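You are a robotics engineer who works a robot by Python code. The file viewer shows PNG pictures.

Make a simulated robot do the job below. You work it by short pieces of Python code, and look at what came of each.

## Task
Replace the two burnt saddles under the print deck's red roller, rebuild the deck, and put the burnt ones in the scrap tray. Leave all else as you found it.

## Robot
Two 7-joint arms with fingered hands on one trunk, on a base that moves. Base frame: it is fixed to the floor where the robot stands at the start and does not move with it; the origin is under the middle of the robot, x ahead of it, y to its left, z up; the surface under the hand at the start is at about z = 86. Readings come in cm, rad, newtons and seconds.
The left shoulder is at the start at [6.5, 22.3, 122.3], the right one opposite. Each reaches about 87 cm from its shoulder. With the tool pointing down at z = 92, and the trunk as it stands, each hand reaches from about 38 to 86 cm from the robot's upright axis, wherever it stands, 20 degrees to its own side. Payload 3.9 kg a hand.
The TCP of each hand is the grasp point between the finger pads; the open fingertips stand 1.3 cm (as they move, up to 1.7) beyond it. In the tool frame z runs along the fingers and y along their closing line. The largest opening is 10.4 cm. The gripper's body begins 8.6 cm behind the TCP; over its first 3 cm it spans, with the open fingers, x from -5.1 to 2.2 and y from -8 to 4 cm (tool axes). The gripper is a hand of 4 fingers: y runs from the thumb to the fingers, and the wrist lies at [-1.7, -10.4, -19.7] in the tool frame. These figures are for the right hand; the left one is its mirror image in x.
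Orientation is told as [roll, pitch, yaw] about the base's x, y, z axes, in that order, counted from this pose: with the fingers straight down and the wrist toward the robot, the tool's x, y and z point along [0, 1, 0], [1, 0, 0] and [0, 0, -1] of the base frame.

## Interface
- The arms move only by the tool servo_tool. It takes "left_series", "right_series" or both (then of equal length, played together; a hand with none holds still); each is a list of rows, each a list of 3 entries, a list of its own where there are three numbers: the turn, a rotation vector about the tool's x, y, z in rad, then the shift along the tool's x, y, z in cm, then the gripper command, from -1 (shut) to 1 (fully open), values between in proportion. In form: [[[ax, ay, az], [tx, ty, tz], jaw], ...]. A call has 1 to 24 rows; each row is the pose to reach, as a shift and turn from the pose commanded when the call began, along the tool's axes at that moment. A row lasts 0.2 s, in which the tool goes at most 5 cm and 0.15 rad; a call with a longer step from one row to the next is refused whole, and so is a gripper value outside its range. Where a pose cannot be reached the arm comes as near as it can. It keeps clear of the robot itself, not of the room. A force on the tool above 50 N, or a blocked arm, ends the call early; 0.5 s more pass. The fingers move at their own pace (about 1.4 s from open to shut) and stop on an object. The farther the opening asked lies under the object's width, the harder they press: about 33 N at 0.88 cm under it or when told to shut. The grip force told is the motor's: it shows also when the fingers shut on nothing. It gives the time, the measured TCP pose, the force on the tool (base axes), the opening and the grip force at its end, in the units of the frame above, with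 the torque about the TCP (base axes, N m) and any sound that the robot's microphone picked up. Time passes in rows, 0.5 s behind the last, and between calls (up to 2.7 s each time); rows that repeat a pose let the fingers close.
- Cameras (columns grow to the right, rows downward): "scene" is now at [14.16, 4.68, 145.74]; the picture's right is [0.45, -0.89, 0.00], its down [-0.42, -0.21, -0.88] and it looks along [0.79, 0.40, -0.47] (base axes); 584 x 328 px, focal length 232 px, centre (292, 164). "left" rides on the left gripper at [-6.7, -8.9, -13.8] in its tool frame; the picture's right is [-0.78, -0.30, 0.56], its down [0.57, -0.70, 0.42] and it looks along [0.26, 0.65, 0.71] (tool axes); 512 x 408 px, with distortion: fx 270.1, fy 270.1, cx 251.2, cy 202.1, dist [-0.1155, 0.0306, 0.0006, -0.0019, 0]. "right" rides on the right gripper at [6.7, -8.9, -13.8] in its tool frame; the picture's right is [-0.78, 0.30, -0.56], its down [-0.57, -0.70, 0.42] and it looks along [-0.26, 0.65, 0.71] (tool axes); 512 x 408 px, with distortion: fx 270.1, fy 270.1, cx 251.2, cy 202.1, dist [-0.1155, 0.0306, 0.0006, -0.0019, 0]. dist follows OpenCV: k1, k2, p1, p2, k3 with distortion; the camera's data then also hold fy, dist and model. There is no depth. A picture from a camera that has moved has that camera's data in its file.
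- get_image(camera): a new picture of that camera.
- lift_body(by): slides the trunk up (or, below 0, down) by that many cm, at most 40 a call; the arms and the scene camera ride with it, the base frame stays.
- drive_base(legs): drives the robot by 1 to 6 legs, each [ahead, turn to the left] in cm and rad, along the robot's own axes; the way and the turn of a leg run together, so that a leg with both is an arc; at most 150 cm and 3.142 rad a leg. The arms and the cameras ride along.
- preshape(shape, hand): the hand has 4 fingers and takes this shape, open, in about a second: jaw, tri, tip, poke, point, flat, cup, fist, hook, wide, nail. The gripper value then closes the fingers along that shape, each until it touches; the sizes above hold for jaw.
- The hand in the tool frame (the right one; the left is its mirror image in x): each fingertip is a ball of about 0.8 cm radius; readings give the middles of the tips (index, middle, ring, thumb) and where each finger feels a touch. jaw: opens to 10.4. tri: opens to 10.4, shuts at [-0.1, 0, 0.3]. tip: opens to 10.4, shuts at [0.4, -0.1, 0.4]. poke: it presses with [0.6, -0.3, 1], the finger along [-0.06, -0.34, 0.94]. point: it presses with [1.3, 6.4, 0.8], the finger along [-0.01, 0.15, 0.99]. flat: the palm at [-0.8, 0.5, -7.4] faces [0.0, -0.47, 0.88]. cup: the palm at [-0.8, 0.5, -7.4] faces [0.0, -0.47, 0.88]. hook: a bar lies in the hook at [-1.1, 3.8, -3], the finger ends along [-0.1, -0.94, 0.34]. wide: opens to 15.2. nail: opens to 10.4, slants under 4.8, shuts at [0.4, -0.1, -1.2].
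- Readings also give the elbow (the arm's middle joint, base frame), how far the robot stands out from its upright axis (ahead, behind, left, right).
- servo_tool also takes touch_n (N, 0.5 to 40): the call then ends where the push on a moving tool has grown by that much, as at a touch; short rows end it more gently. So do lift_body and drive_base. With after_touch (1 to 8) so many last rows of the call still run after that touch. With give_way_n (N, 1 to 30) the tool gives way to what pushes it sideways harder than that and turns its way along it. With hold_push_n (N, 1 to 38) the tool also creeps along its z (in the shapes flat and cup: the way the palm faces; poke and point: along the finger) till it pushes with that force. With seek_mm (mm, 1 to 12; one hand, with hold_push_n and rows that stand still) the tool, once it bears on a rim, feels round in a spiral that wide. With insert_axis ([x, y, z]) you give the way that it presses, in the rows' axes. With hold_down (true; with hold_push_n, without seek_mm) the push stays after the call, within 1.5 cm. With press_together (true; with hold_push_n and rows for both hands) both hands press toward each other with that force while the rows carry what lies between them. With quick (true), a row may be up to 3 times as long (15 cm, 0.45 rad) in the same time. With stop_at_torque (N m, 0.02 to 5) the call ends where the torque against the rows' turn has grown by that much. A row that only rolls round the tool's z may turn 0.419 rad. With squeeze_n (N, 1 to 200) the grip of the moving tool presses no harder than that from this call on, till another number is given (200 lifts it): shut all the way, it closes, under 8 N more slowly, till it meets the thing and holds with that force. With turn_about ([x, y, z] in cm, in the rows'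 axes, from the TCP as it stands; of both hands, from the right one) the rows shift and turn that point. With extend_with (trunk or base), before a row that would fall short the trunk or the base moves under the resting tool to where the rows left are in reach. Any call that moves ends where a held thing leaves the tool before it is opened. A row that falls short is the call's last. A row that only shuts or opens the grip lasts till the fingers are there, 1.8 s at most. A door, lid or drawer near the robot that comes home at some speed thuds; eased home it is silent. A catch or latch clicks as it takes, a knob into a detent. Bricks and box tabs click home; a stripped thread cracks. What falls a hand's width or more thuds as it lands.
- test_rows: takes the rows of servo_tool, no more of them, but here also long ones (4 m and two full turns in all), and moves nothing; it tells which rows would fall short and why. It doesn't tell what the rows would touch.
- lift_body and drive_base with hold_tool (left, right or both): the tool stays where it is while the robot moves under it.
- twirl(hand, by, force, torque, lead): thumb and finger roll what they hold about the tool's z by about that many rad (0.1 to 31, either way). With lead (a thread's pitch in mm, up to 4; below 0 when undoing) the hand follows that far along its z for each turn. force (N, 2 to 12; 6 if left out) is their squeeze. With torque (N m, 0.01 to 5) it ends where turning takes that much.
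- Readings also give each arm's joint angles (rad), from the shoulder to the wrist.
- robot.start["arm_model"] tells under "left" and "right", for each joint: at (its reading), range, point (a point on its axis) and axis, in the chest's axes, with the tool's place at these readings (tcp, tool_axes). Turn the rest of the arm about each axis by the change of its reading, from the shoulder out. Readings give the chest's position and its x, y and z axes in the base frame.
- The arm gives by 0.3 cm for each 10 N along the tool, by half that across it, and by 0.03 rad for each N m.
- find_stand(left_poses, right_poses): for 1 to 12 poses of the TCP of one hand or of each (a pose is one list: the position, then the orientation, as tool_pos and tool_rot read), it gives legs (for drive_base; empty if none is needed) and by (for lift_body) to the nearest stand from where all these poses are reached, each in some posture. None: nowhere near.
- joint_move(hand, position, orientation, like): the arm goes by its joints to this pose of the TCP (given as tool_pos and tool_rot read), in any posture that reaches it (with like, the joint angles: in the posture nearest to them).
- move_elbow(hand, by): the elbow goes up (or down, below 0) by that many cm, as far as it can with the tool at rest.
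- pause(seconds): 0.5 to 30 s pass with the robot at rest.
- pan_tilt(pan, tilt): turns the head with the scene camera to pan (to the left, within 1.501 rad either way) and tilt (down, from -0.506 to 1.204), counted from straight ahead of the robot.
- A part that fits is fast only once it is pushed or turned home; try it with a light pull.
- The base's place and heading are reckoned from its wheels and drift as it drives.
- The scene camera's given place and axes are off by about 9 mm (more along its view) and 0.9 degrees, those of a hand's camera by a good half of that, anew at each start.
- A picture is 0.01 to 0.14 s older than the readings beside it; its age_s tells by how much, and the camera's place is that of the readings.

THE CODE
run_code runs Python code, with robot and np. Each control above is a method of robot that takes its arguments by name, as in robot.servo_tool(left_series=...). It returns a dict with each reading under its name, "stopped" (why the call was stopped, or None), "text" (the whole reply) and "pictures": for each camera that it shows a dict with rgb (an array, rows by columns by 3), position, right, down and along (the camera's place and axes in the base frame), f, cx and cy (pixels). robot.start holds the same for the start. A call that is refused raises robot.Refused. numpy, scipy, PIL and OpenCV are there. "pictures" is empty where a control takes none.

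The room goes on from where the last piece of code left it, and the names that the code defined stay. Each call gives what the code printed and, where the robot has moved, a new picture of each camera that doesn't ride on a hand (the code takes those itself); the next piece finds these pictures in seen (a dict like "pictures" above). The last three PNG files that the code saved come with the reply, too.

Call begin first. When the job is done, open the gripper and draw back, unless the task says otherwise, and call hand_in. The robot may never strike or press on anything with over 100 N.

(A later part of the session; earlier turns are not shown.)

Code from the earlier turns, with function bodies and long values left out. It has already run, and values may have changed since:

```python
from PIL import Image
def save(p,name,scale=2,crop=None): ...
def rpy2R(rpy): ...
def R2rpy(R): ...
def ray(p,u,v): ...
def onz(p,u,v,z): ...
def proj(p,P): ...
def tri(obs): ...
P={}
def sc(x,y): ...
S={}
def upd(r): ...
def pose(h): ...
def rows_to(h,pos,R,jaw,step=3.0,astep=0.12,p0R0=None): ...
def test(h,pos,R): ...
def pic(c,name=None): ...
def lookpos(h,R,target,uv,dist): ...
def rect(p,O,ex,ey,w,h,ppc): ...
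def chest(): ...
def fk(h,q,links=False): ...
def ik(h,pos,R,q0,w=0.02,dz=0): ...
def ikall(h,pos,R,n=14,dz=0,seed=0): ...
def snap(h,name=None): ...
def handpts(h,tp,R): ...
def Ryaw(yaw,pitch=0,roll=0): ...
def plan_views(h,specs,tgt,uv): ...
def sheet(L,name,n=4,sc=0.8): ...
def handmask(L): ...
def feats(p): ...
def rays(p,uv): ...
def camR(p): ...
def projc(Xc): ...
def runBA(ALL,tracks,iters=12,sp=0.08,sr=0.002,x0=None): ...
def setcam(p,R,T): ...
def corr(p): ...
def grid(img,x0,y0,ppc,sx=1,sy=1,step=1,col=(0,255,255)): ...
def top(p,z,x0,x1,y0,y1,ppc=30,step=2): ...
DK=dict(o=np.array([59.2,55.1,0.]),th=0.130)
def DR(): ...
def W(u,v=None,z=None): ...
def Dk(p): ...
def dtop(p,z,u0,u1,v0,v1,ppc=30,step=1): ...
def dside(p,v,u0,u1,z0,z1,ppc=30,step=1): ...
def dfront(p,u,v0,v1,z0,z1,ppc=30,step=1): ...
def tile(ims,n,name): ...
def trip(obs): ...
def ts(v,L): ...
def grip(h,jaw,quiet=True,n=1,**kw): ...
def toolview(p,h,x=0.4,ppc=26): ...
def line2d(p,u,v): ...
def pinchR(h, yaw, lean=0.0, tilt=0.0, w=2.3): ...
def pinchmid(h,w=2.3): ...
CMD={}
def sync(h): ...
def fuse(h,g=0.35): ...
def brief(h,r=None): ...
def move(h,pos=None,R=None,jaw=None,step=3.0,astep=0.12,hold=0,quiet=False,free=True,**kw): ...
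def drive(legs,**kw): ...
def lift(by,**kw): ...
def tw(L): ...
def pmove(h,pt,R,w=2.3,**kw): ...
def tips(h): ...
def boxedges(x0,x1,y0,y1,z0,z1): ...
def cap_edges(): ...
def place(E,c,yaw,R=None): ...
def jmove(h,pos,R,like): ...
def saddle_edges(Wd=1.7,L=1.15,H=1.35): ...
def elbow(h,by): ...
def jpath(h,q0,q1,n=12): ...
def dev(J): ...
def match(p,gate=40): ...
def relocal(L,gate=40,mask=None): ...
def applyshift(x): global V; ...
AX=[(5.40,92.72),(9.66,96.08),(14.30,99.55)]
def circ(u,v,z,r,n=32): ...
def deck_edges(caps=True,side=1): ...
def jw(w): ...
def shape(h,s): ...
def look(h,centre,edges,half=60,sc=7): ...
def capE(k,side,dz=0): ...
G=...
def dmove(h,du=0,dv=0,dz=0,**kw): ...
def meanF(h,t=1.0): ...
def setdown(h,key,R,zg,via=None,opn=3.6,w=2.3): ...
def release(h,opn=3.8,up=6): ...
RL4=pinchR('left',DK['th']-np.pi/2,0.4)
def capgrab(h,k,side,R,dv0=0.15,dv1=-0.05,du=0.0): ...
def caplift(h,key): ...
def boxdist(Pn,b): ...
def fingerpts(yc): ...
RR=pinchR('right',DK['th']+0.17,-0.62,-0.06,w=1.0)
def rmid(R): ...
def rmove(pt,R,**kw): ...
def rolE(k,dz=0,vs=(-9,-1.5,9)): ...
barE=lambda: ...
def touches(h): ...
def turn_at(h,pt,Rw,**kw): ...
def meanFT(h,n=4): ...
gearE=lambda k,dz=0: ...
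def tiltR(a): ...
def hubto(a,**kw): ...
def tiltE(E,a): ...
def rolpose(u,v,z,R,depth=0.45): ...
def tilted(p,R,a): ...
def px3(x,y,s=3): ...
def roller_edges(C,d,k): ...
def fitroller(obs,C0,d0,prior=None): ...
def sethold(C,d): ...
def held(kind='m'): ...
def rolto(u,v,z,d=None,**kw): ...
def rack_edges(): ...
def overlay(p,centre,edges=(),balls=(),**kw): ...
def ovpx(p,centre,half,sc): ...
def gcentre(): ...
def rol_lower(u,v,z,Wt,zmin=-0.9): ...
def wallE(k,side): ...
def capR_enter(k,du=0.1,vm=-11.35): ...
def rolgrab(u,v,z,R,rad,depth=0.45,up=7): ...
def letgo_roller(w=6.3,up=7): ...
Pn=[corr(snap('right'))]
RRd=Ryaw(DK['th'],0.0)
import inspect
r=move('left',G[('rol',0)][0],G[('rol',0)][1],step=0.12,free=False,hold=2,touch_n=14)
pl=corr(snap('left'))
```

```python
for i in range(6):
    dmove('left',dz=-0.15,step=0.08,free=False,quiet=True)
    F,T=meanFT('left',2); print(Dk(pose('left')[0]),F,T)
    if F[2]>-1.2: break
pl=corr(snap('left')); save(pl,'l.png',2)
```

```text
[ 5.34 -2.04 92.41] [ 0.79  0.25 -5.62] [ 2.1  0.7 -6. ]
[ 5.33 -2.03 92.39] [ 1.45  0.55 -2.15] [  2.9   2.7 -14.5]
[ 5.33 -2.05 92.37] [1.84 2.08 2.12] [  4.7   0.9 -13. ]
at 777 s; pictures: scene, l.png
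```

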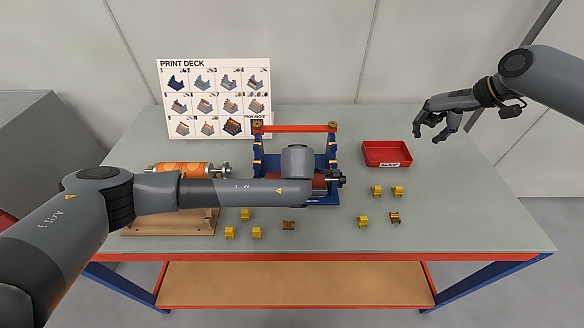

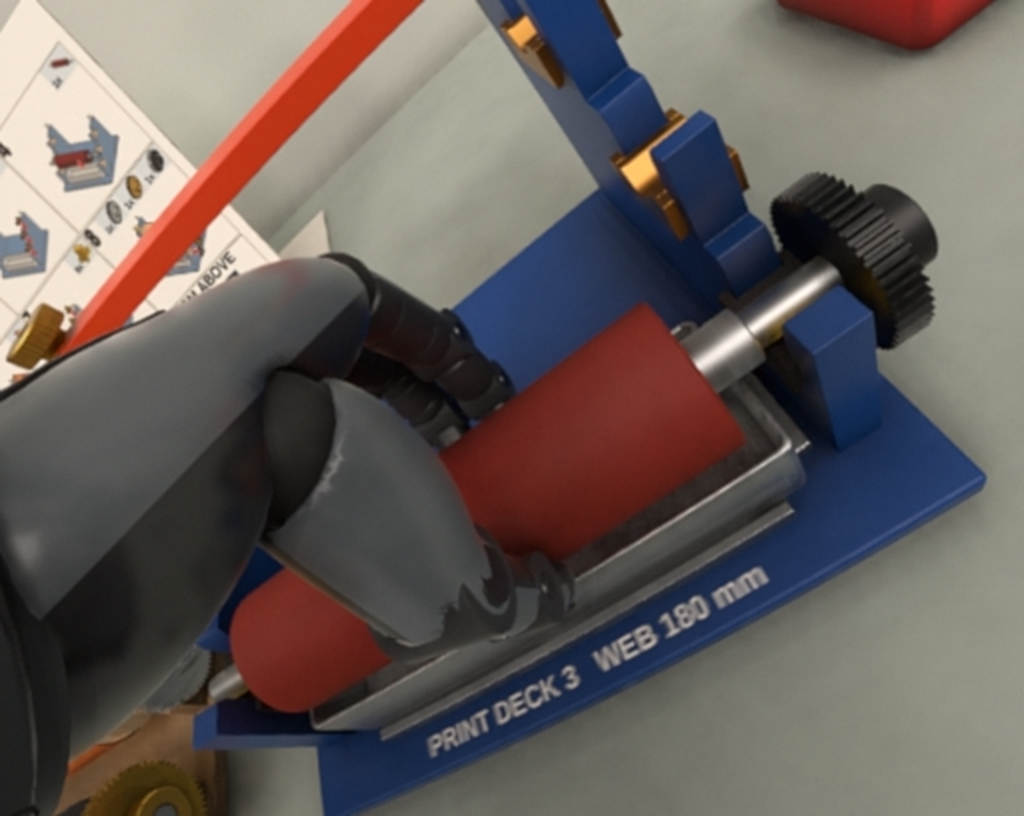

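```python
dmove('left',dz=0.05,step=0.1,free=False,quiet=True)
grip('left',jw(5.7),n=4)
pg=rolpose(5.40,-0.7,92.72,RRd,0.6)
print(Dk(pg),Dk(CMD['left'][0]))
r=move('left',pg,RRd,step=0.3,touch_n=3,hold=1)
print(Dk(tips('left')),touches('left'))
if not r['stopped']:
    grip('left',-1,n=6,squeeze_n=200); brief('left'); print(touches('left'), Dk(gcentre()))
    print(meanFT('left',2))
pl=corr(snap('left')); 
Image.fromarray(overlay(pl,W(5.4,-8,92.72),roller_edges(W(5.4,0,92.72),DR()[:,1],2.5) if False else [],half=150,sc=3)).save('l.png')
```

```text
[ 5.4  -0.7  92.47] [ 5.4  -2.   92.08]
L deck [ 5.52 -1.18 92.04] F [-0.23  0.53  0.  ] T [ 0.01 -0.    0.01] w 5.85 gf 0.0 stop None
[[ 9.1  -1.79 92.09]
 [ 9.12  0.32 91.99]
 [ 9.25  2.63 92.34]
 [ 1.66 -0.71 92.09]] None
L deck [ 5.5  -1.16 92.05] F [ 0.94 -0.52  0.6 ] T [-0.02 -0.02  0.01] w 3.76 gf 33.4 stop None left_mean force: [0.78, -0.21, -0.09] left_touch: [[-0.89, 2.43, 0.41], [1.09, 2.35, 0.38], [3.19, 2.42, 0.01], [0.0, -2.45, 0.19]]
[[7.93, -1.61, 91.97], [7.85, 0.37, 92.02], [7.93, 2.46, 92.4], [3.05, -0.71, 92.2]] [ 5.47 -0.67 92.1 ]
(array([ 0.68, -0.23,  0.32]), array([-0.1, -1. , -1. ]))
(C, d, k)
at 786 s; pictures: scene, l.png
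```

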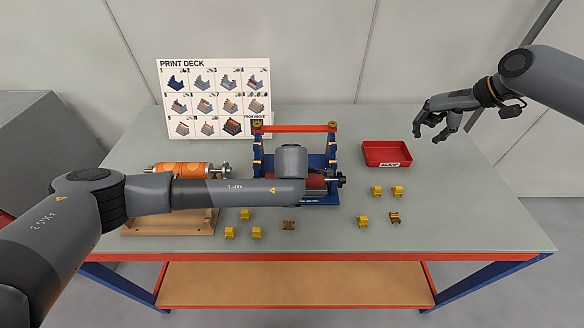

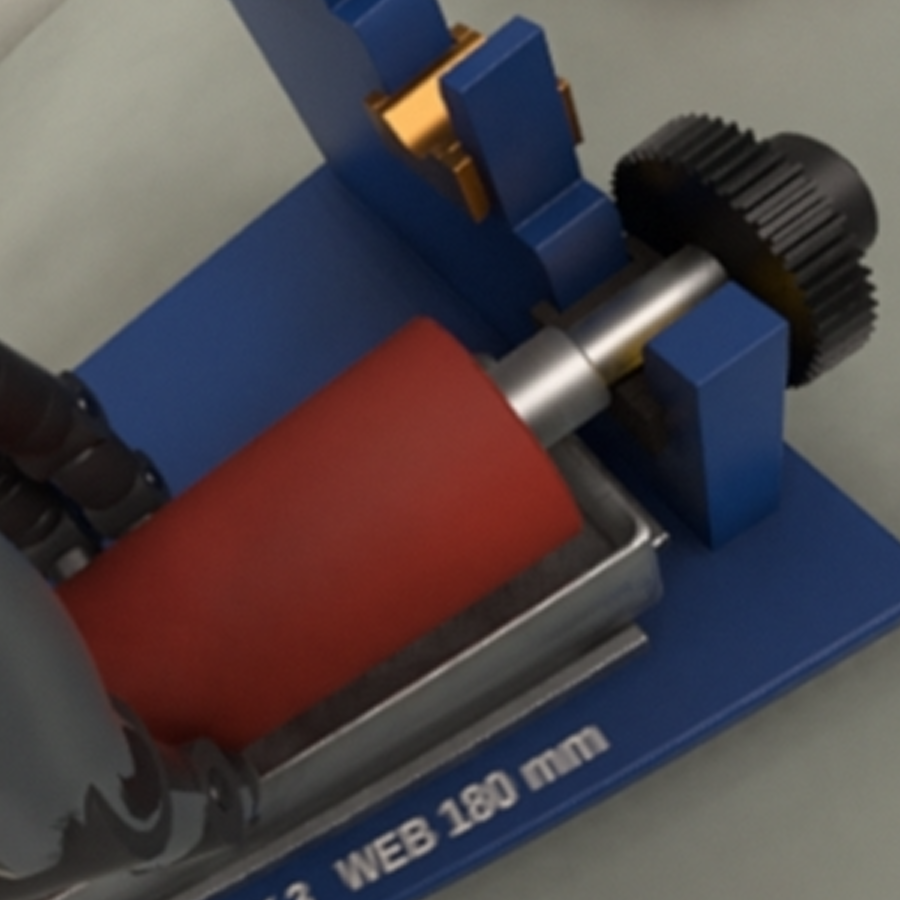

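```python
G[('rol',0)]=(CMD['left'][0].copy(),CMD['left'][1].copy())
sethold(W(5.40,0,92.72),DR()[:,1].copy())
p0=corr(snap('left'))
r=dmove('left',dz=1.3,step=0.2,touch_n=16,free=False,hold=2)
F,T=meanFT('left',3); print(F,T,'offset',-T[0]/-F[2]*1, touches('left'))
pl=corr(snap('left')); 
C,d=held()
tile([overlay(p0,W(5.4,-8,92.72),roller_edges(W(5.4,0,92.72),DR()[:,1],0),half=150,sc=3),overlay(pl,C-8*d,roller_edges(C,d,0),half=150,sc=3)],2,'l.png')
```

```text
L deck [ 5.54 -1.35 93.46] F [ 0.97  0.48 -9.2 ] T [-0.01  0.03  0.  ] w 3.74 gf 32.8 stop None left_mean force: [0.0, -0.07, -9.69] left_touch: [[-0.88, 2.39, 0.37], [1.13, 2.4, 0.26], [3.21, 2.39, 0.05], [-0.07, -2.53, 0.19]]
[-0.06 -0.16 -9.58] [-0.5 -1.   0. ] offset 0.05219206680584551 [[7.99, -1.8, 93.32], [7.85, 0.17, 93.49], [7.86, 2.21, 93.77], [3.02, -0.98, 93.54]]
at 791 s; pictures: scene, l.png
```

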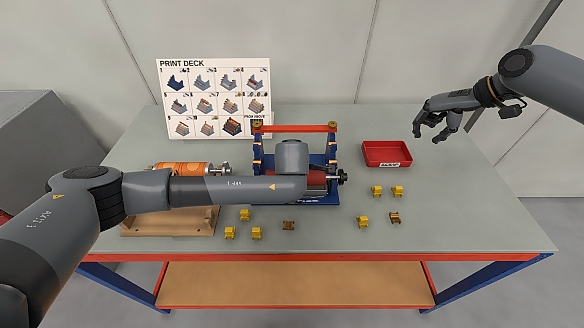

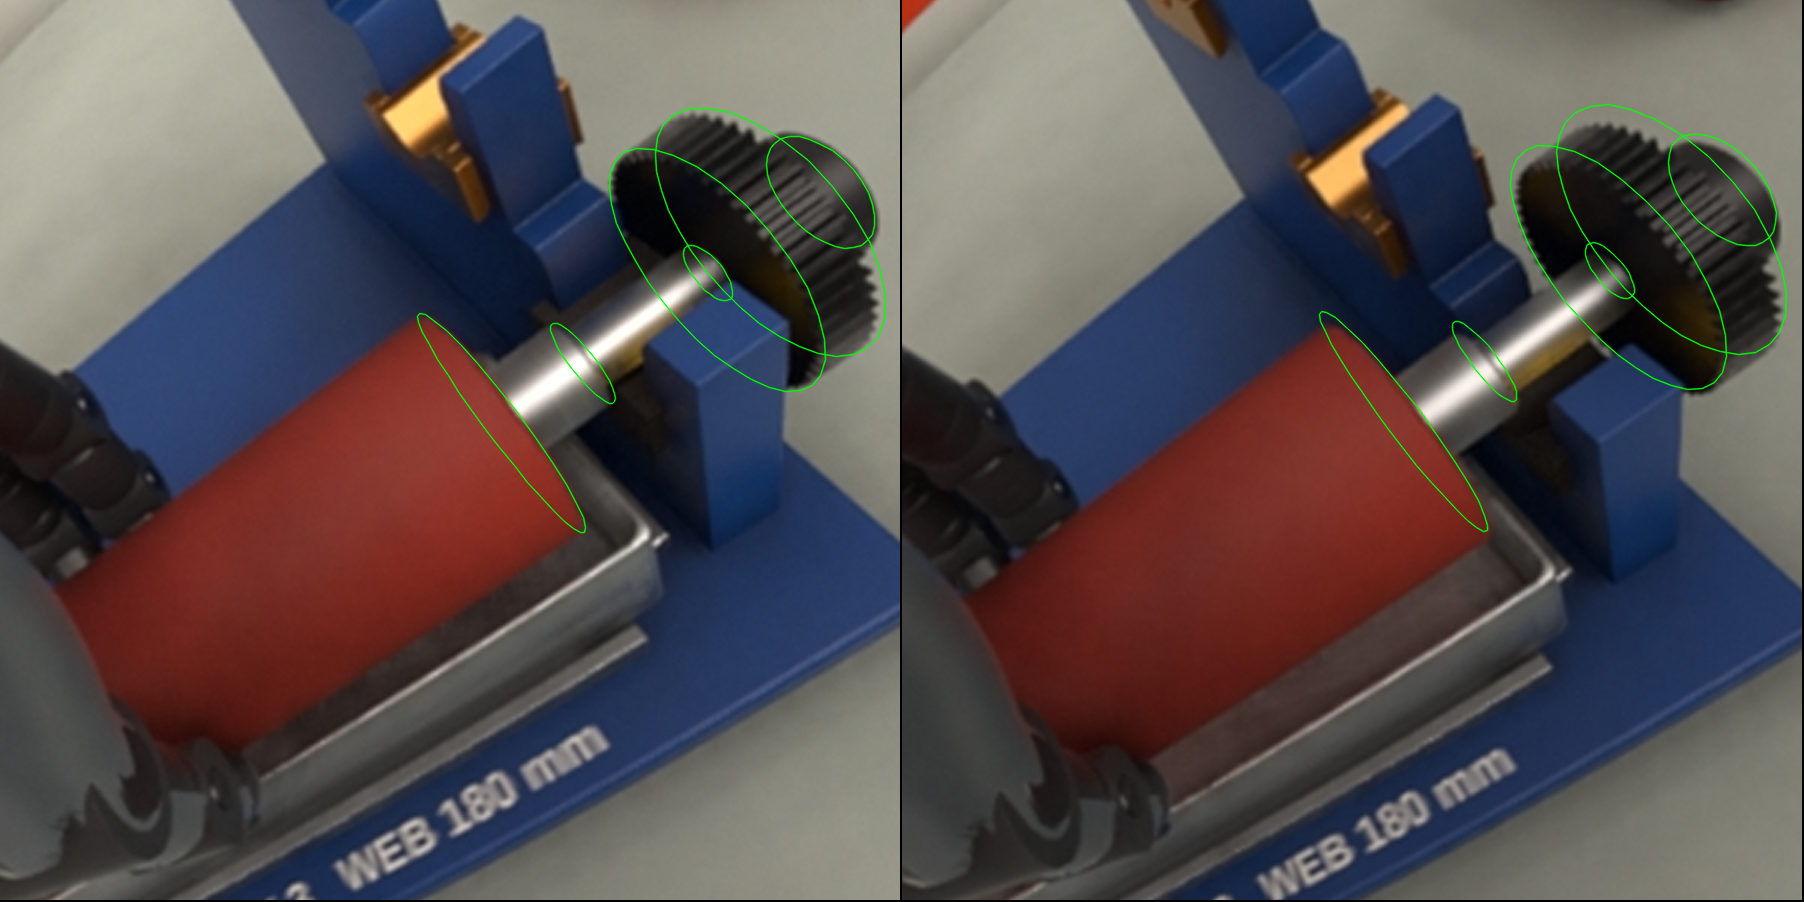

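```python
r=rolto(5.3,0,96.0,step=0.5,touch_n=5)
if not r['stopped']:
    r=rolto(-3,0,99,step=1.2,touch_n=5)
if not r['stopped']:
    C,d0=held('c'); print(test('left',CMD['left'][0]+W(-5.97,37,99)-C,CMD['left'][1])); print(test('left',CMD['left'][0]+W(-5.97,37,90.6)-C,CMD['left'][1]))
```

```text
roller [ 5.24 -0.13 96.  ] [-0.  1.  0.] F [ 0.42  0.15 -9.8 ] T [-0.01 -0.02  0.03] w 3.74 gf 33.0  []
roller [-3.08 -0.09 99.06] [-0.  1.  0.] F [-0.51  0.77 -9.6 ] T [ 0.    0.03 -0.02] w 3.72 gf 32.8  []
every row is in reach
left fingertips at the last pose, as now bent (base frame): [[51.9, 89.5, 98.2], [51.7, 91.5, 98.2], [51.5, 93.6, 98.6], [45.9, 89.7, 98.3]]
every row is in reach
left fingertips at the last pose, as now bent (base frame): [[51.9, 89.5, 89.8], [51.7, 91.5, 89.8], [51.5, 93.6, 90.2], [46.0, 89.6, 89.9]]
at 796 s; pictures: scene
```

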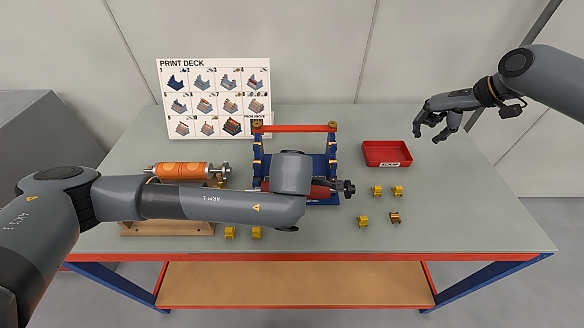

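```python
r=rolto(-6.0,37,99,step=2.0)
r=rolto(-6.0,37,93.5,step=1.0,touch_n=5)
pl=corr(snap('left')); C,d=held()
Image.fromarray(overlay(pl,C-8*d,roller_edges(C,d,0)+rack_edges(),half=170,sc=3)).save('l.png')
print(meanFT('left',2))
```

```text
roller [-5.94 36.9  99.21] [-0.  1.  0.] F [-0.67  1.09 -9.1 ] T [-0.07  0.01  0.01] w 3.63 gf 33.0  []
roller [-6.1  36.81 93.58] [-0.  1.  0.] F [  0.46   0.45 -10.3 ] T [-0.    0.04 -0.03] w 3.63 gf 32.9  []
(array([ 0.02,  0.13, -9.7 ]), array([-4. ,  0. ,  1.5]))
at 805 s; pictures: scene, l.png
```

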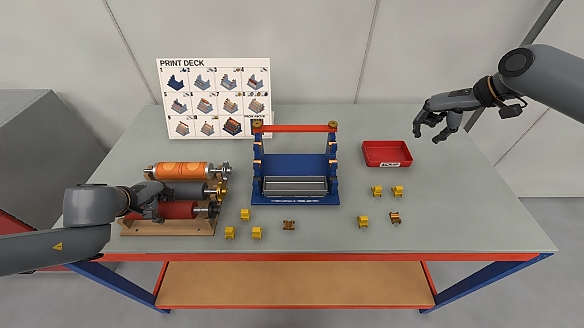

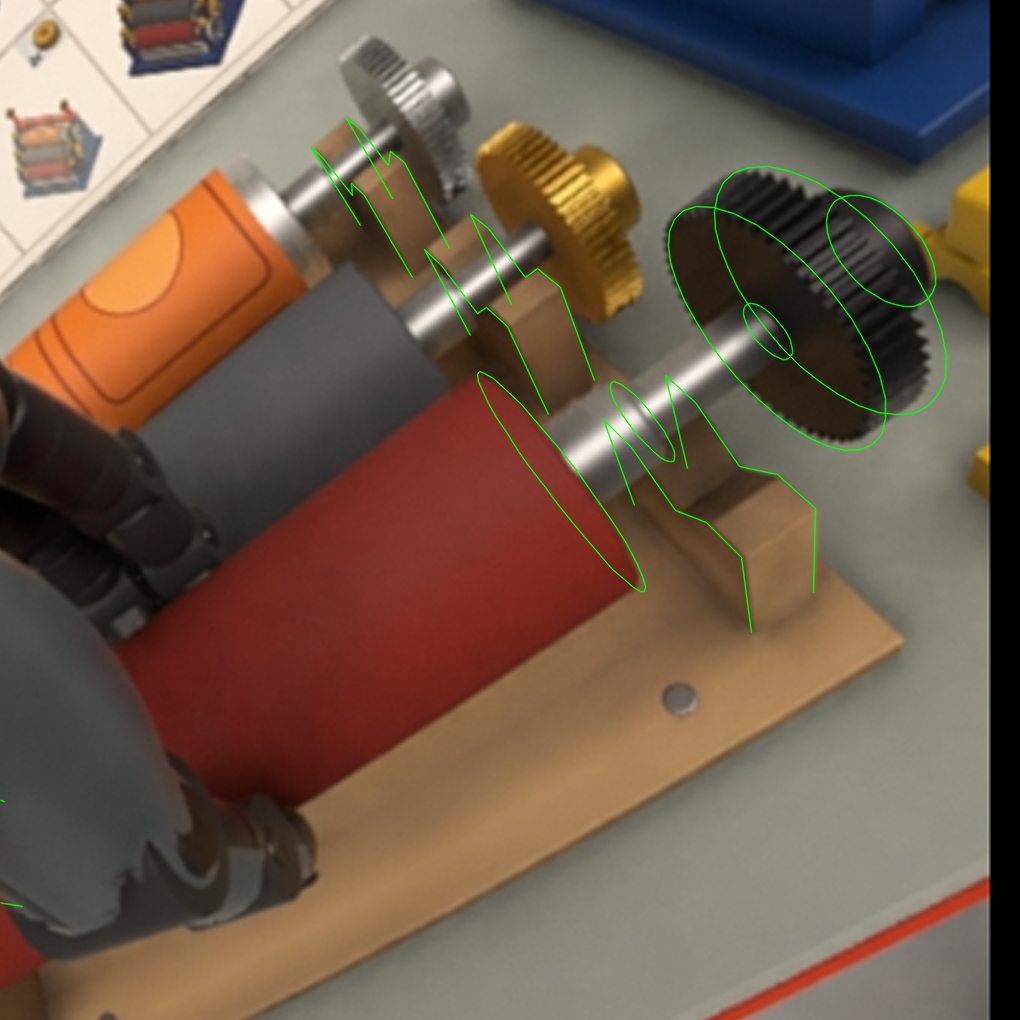

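```python
r=rolto(-5.95,37,91.5,step=0.4,touch_n=5)
if not r['stopped']:
    Fm=rol_lower(-5.95,37,90.65,9.6)
print(meanFT('left',2))
pl=corr(snap('left')); C,d=held()
Image.fromarray(overlay(pl,C-8*d,roller_edges(W(-5.97,37,90.65),DR()[:,1],0)+rack_edges(),half=170,sc=3)).save('l.png')
```

```text
roller [-5.93 36.9  91.52] [-0.  1.  0.] F [ 0.08  1.4  -9.7 ] T [-0.02 -0.04  0.  ] w 3.59 gf 32.9  []
roller [-6.   36.94 90.89] [-0.  1.  0.] F [-1.47  1.09 -7.8 ] T [ 0.01 -0.01 -0.01] w 3.57 gf 33.1 stopped in row 11 (left hand): the force on the tool changed by as muc []
F [-2.14  1.66 -7.13]
F [-2.84  2.3  -3.56] [-5.99 36.95 90.87]
F [-2.76  2.4  -3.75] [-5.99 36.95 90.87]
F [-3.02  2.35 -1.79] [-5.99 36.94 90.86]
F [-3.33  2.73  0.19] [-5.99 36.94 90.84]
(array([-3.48,  2.62,  0.  ]), array([ 4. , -4. , -7.5]))
at 820 s; pictures: scene, l.png
```

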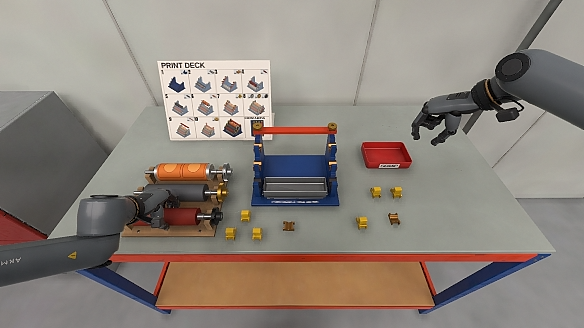

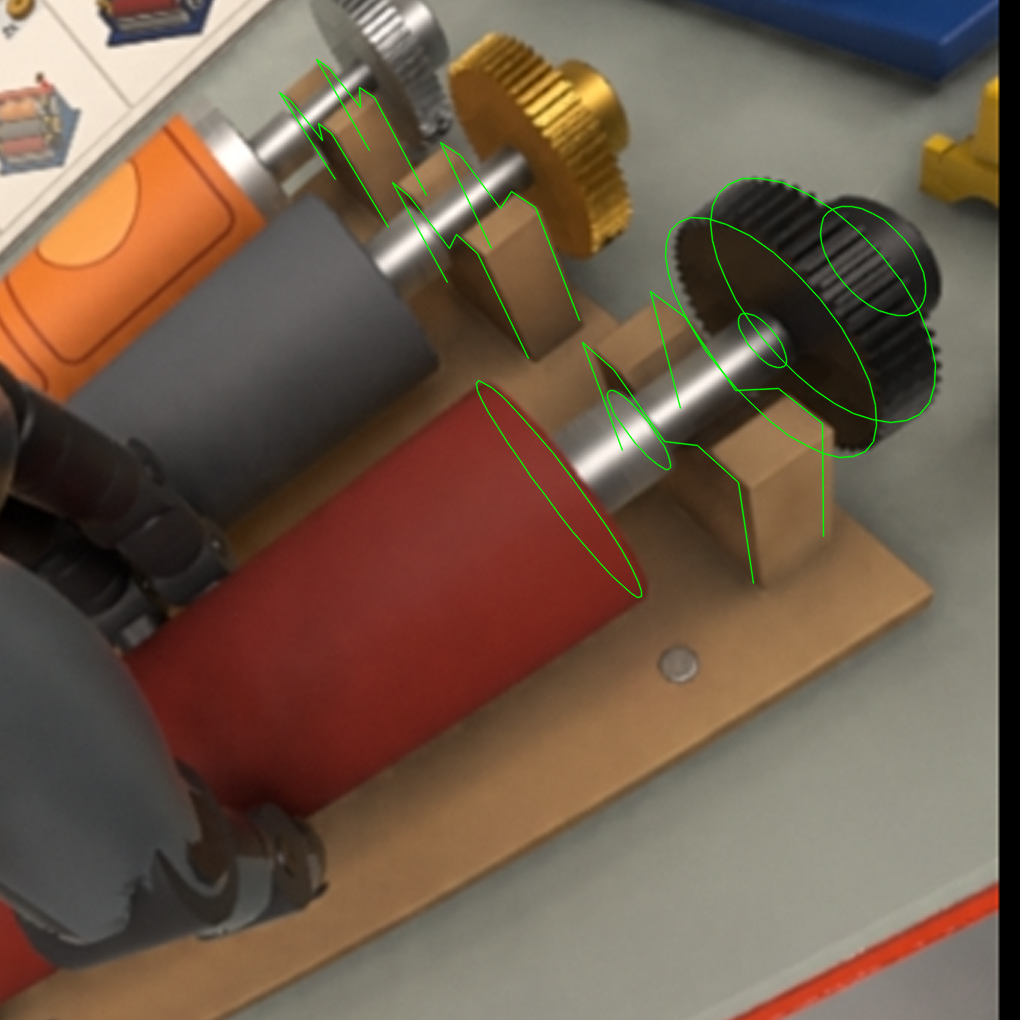

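```python
dmove('left',du=-0.06,dv=0.04,step=0.1,free=False,quiet=True); print(meanFT('left',1))
G[('rack',0)]=(CMD['left'][0].copy(),CMD['left'][1].copy())
r=letgo_roller(w=5.7,up=8)
pl=corr(snap('left'))
Image.fromarray(overlay(pl,W(-5.97,30,90.65),roller_edges(W(-5.97,37,90.65),DR()[:,1],0)+rack_edges(),half=170,sc=3)).save('l.png')
print(S['text'])
```

```text
(array([-3.33,  1.58,  0.3 ]), array([ 0.5, -4.1, -8. ]))
L deck [-6.06 35.92 98.33] F [ 0.31 -0.74 -0.7 ] T [ 0.02 -0.02  0.01] w 5.68 gf 0.1 stop None
t: 828.9
left_tool_pos: [48.79, 90.09, 98.65]
left_tool_rot: [0.004, -0.003, 0.123]
left_ft_force: [-0.3, -0.6, 1.2]
left_mean force: [-0.12, 0.06, 0.29]
left_wrist_torque: [0.0, 0.01, -0.01]
left_grip_width: 5.68
left_grip_force: 0.0
left_shape: jaw
left_fingertips: [[-0.92, 3.61, 0.41], [1.03, 3.55, 0.36], [3.34, 3.6, 0.05], [-0.06, -3.87, 0.26]]
left_joint angles: [0.564, 1.871, -1.255, 2.307, 0.41, -0.531, 1.436]
left_elbow: [10.78, 100.24, 137.14]
right_tool_pos: [69.67, 21.56, 109.98]
right_tool_rot: [0.004, -0.002, 0.998]
right_ft_force: [0.0, 0.0, -0.1]
right_mean force: [0.06, -0.08, -0.2]
right_wrist_torque: [-0.01, -0.02, -0.01]
right_grip_width: 2.88
right_grip_force: 0.1
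right_shape: tip
right_fingertips: [[0.86, 2.02, 0.37], [-1.11, -0.23, -4.56], [-2.87, -0.64, -5.4], [0.0, -2.25, 0.21]]
right_joint angles: [0.707, 1.499, -0.654, 1.724, 1.916, -1.019, -0.565]
right_elbow: [31.79, 3.03, 131.27]
trunk travel left (down, up): [-75.6, 18.4]
robot x, y, heading: [6.77, 49.13, 0.134]
stands out: [64.3, 24.4, 57.8, 55.8]
chest position: [7.06, 49.26, 130.3]
chest axes: [[0.9913, 0.1319, -0.0001], [-0.1319, 0.9913, 0.0], [0.0001, 0.0, 1.0]]
head pan, tilt: [0.002, 0.85]
at 829 s; pictures: scene, l.png
```

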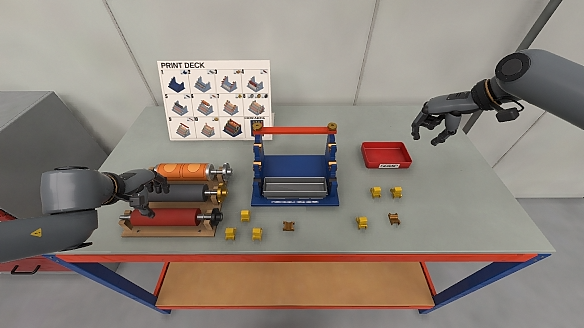

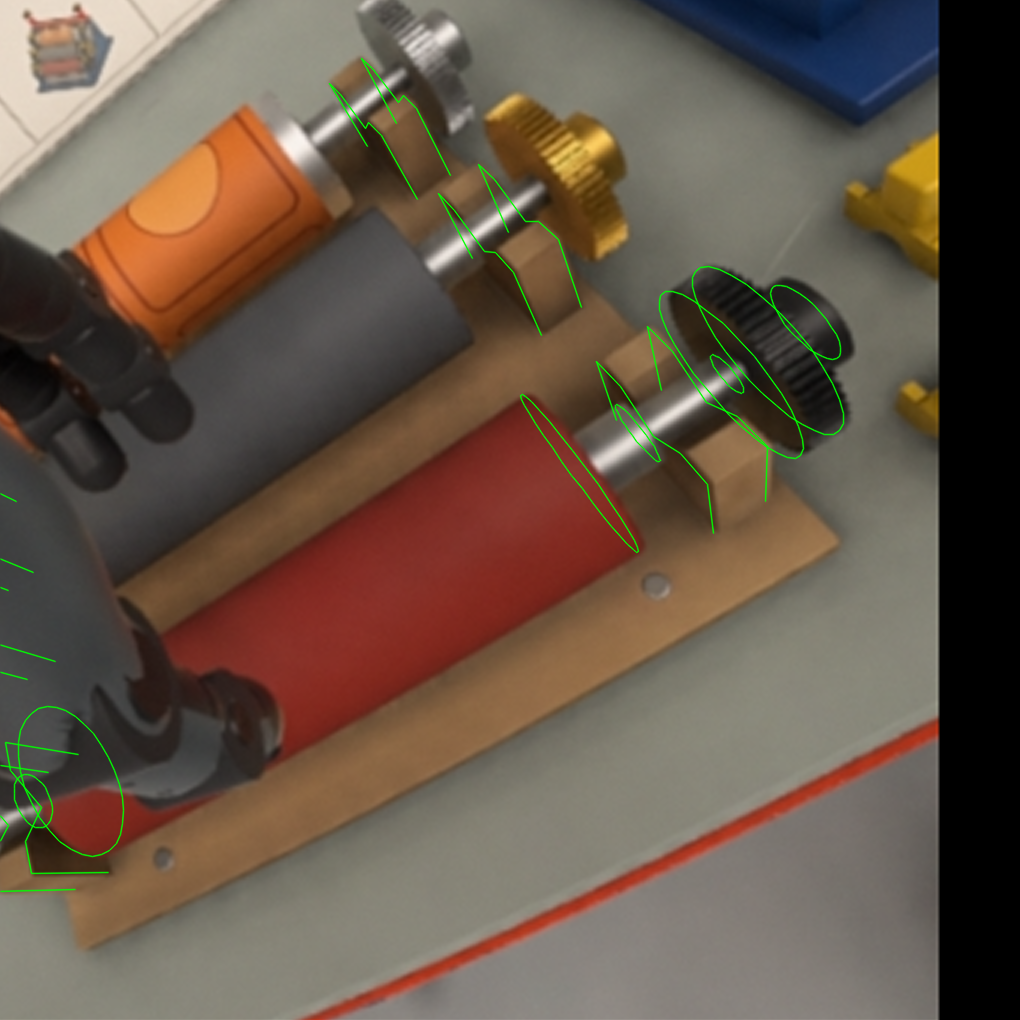

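```python
dmove('left',dz=6,step=2,quiet=True)
shape('left','tip'); grip('left',jw(3.2),n=5); sync('left')
print(RL4@np.array([0,0,1])@DR())
RR4=pinchR('right',DK['th']+np.pi/2,-0.4); print(RR4@np.array([0,0,1])@DR())
tgt=W(3,12,103)-RL4@pinchmid('left',2.3)
print(test('left',tgt,RL4))
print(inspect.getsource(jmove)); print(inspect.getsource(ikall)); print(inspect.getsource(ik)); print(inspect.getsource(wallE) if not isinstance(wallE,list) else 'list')
```

```text
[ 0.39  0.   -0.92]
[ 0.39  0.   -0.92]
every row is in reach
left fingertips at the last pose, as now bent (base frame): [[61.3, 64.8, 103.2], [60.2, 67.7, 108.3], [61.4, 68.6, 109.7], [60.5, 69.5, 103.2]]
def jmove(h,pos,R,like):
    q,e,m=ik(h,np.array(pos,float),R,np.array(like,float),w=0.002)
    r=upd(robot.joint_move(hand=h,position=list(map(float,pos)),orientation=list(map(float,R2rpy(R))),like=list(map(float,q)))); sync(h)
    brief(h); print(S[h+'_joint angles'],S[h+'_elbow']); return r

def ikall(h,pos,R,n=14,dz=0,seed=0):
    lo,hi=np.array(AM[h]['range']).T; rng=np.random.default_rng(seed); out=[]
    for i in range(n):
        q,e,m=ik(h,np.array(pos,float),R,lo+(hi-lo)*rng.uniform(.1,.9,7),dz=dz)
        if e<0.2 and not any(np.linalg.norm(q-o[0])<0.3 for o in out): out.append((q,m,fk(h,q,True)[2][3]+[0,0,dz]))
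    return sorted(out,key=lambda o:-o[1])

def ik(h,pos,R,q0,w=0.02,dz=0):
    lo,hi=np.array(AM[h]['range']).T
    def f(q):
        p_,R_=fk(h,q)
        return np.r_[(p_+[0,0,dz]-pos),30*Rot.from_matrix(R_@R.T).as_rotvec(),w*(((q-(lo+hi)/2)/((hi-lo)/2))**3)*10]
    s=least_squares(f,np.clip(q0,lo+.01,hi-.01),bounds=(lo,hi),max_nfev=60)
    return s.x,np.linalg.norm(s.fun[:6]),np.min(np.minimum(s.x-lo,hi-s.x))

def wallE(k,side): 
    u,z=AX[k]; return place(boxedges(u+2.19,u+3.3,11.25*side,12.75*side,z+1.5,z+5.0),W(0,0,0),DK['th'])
at 833 s; pictures: scene
```

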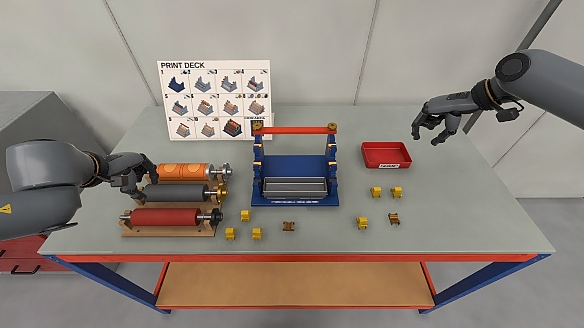

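```python
pmove('left',W(1,12,104),RL4,step=3)
pmove('left',W(4.4,12,98),RL4,step=1.5,touch_n=3)
def sadE(u,v,zb,yaw=None): return place(saddle_edges(),W(u,v,zb),DK['th'] if yaw is None else yaw)
a=look('left',W(5.4,12,92.5),sadE(5.4,12,91.35),half=50,sc=8); pl=P['last']
b=overlay(pl,W(5.4,12,92.5),[],half=50,sc=8)
tile([a,b],2,'a.png'); save(pl,'l.png',2)
```

```text
L deck [  1.03  11.98 104.01] F [0.31 0.06 0.  ] T [ 0.03 -0.04  0.04] w 3.12 gf 0.1 stop None
L deck [ 4.42 11.96 98.2 ] F [0.03 0.2  1.  ] T [-0.   -0.02  0.01] w 3.12 gf 0.0 stop None
at 840 s; pictures: scene, a.png, l.png
```

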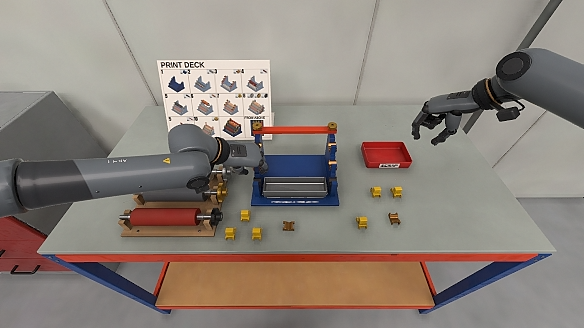

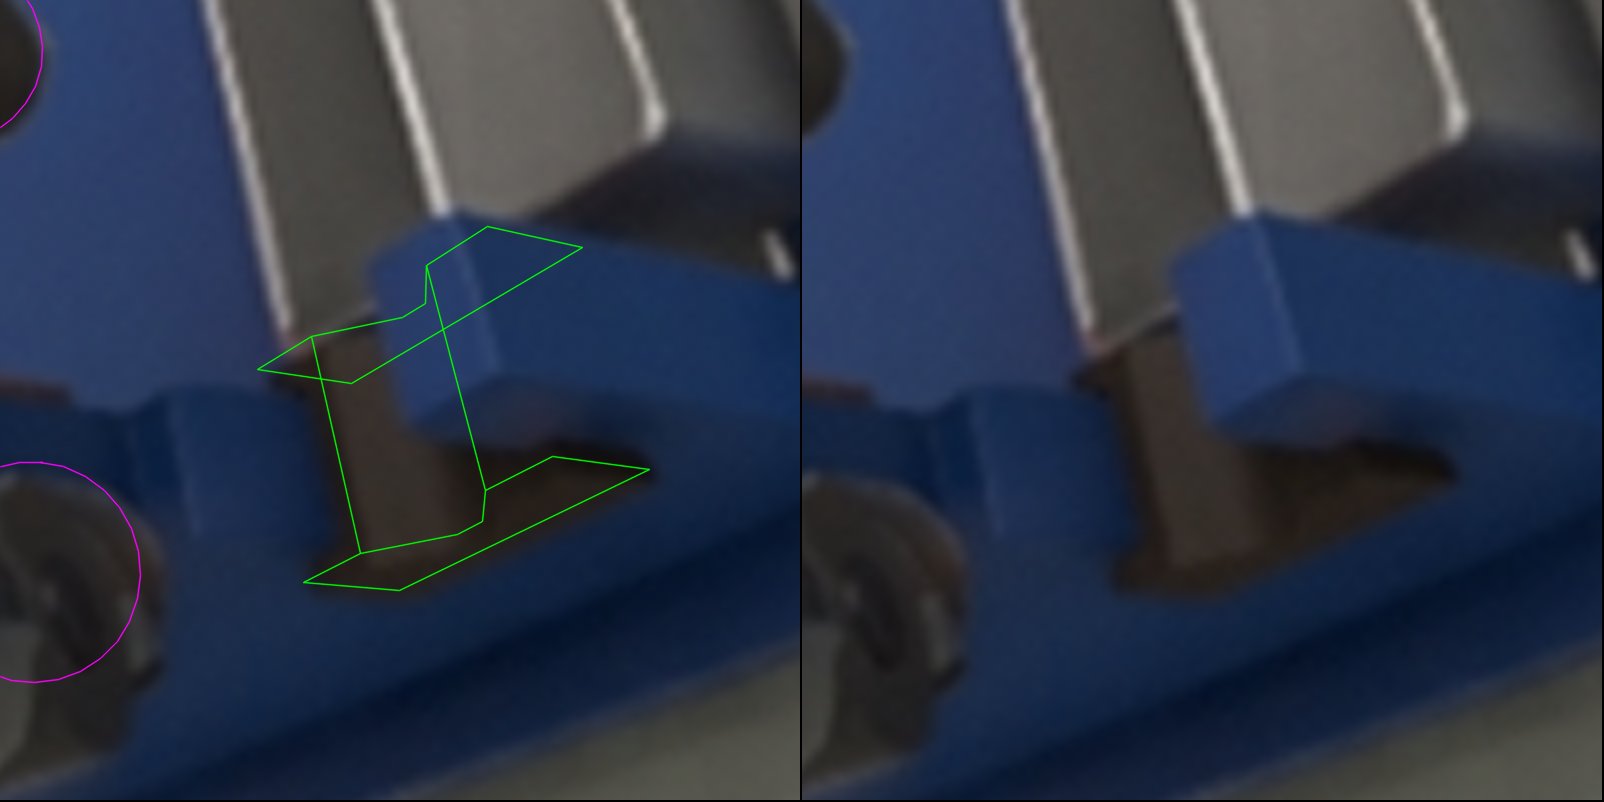

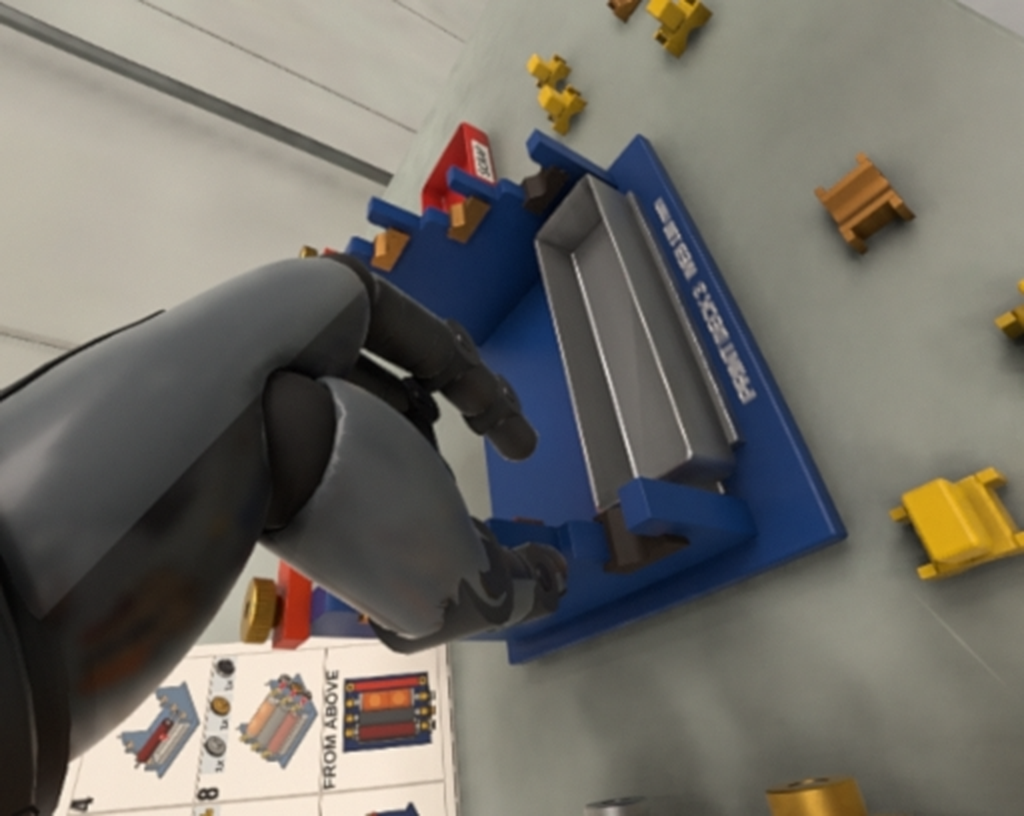

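```python
pmove('left',W(5.35,12.12,95.5),RL4,step=0.8,touch_n=2.5,quiet=True)
r=pmove('left',W(5.35,12.12,93.2),RL4,step=0.4,touch_n=2.5,hold=1)
print(Dk(tips('left')),touches('left'))
if not r['stopped']:
    r=pmove('left',W(5.35,12.12,92.2),RL4,step=0.12,touch_n=2.0,hold=2)
    print(Dk(tips('left')),touches('left'))
a=look('left',W(5.4,12,92.5),sadE(5.4,12,91.35),half=60,sc=7); pl=P['last']
b=overlay(pl,W(5.4,12,92.5),[],half=60,sc=7)
tile([a,b],2,'a.png')
```

```text
L deck [ 5.49 12.14 93.13] F [-0.3   0.04  0.9 ] T [-0.03 -0.02 -0.01] w 3.19 gf 0.2 stop stopped in row 7 (left hand): the force on the tool changed by as much as was asked; the commanded pose now lies on the row's line, as far along as the tool got stopped in row 7 (left hand): the force on the tool changed by as much as was asked; the commanded pose now lies on the row's line, as far along as the tool got left_touch: [-, -, [2.91, 1.95, -2.69], -]
[[ 5.61  9.82 93.04]
 [ 4.93 12.83 98.25]
 [ 6.17 13.65 99.67]
 [ 5.39 14.54 93.16]] [None, None, [7.72, 11.01, 97.37], None]
at 844 s; pictures: scene, a.png
```

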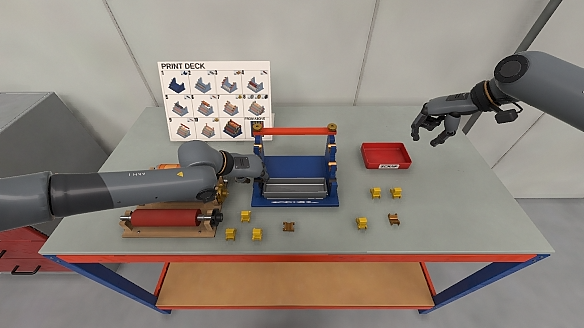

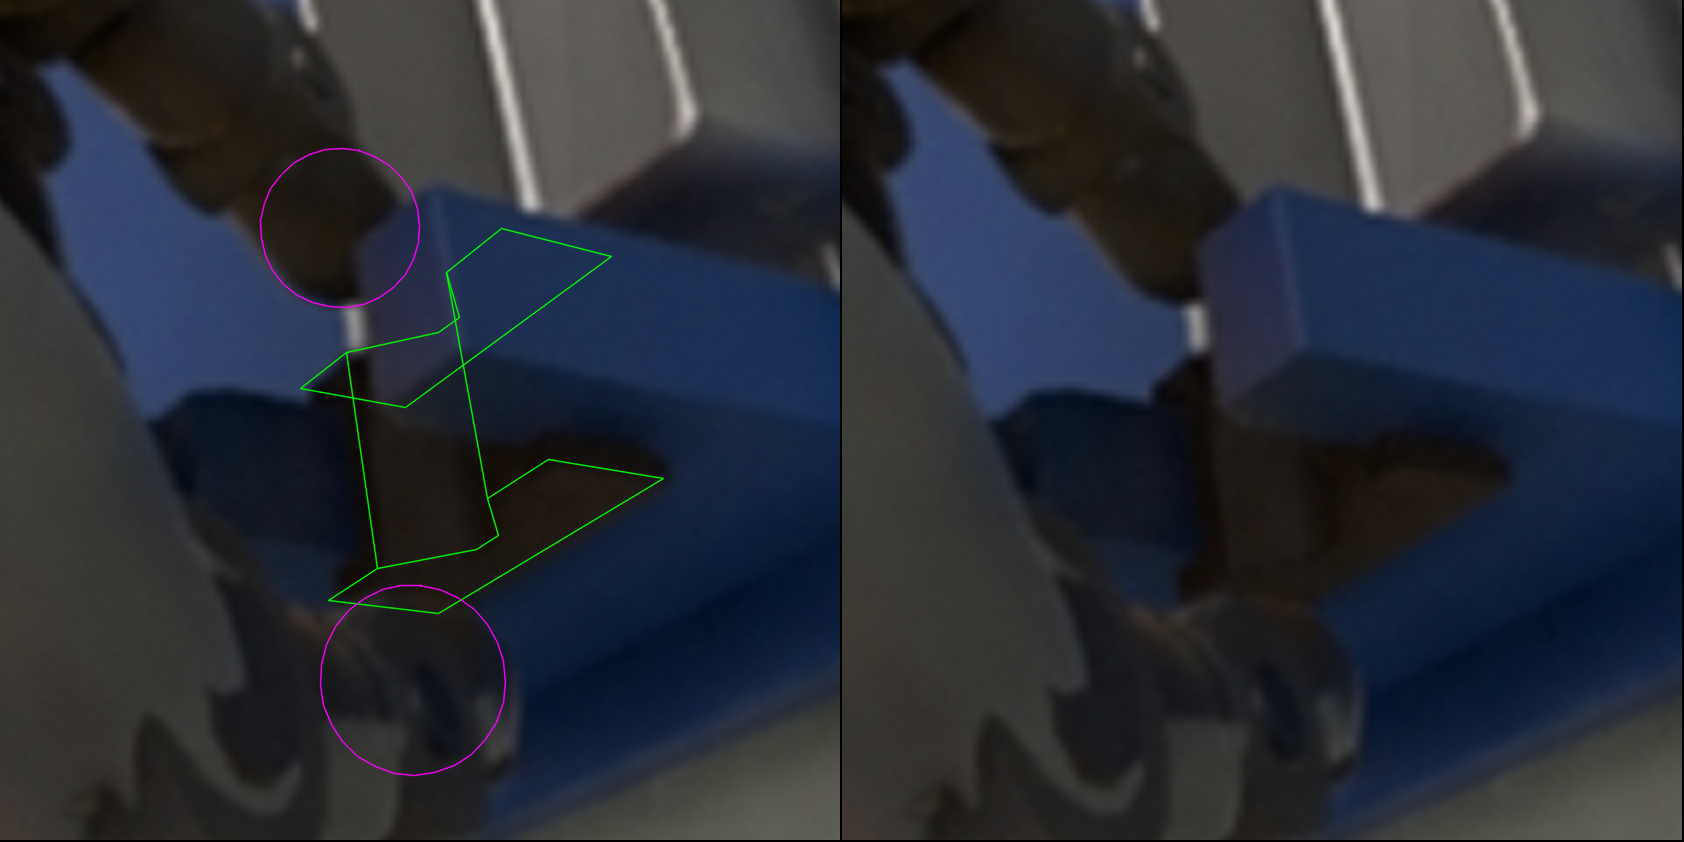

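```python
th=DK['th']
RL6=pinchR('left',th-np.pi/2,0.65); RR6=pinchR('right',th+np.pi/2,-0.65)
pmove('left',W(5.2,12.12,96),RL4,step=0.6,quiet=True)
print(test('left',W(5.35,12.12,92.2)-RL6@pinchmid('left',2.3),RL6))
pmove('left',W(5.35,12.12,95.5),RL6,step=0.8,touch_n=2.5)
r=pmove('left',W(5.35,12.12,93.0),RL6,step=0.4,touch_n=2.5,hold=1)
print(Dk(tips('left')),touches('left'))
if not r['stopped']:
    r=pmove('left',W(5.35,12.12,92.2),RL6,step=0.12,touch_n=2.0,hold=2)
    print(Dk(tips('left')),touches('left'))
a=look('left',W(5.4,12,92.5),sadE(5.4,12,91.35),half=60,sc=7); pl=P['last']
b=overlay(pl,W(5.4,12,92.5),[],half=60,sc=7)
tile([a,b],2,'a.png'); print(S['left_joint angles'],S['left_elbow'])
```

```text
every row is in reach
left fingertips at the last pose, as now bent (base frame): [[63.6, 65.1, 92.2], [61.3, 67.8, 97.0], [62.1, 68.7, 98.7], [62.8, 69.8, 92.2]]
L deck [ 5.34 12.15 95.68] F [0.01 0.91 0.2 ] T [ 0.03 -0.   -0.01] w 3.19 gf 0.0 stop None
L deck [ 5.38 12.13 93.07] F [ 0.46 -0.36  0.  ] T [ 0.02  0.02 -0.03] w 3.19 gf 0.2 stop None
[[ 5.53  9.81 93.01]
 [ 3.57 12.81 97.9 ]
 [ 4.42 13.62 99.58]
 [ 5.28 14.53 93.08]] None
L deck [ 5.29 12.21 92.25] F [-0.27  0.24  0.8 ] T [-0.04 -0.03 -0.01] w 3.19 gf 0.2 stop None left_mean force: [0.5, 0.22, -0.02]
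[[ 5.43  9.89 92.18]
 [ 3.5  12.88 97.08]
 [ 4.34 13.69 98.77]
 [ 5.19 14.61 92.26]] None
[0.569, 1.047, -1.164, 1.888, 0.353, -0.293, -0.072] [22.75, 96.26, 118.2]
at 851 s; pictures: scene, a.png
```

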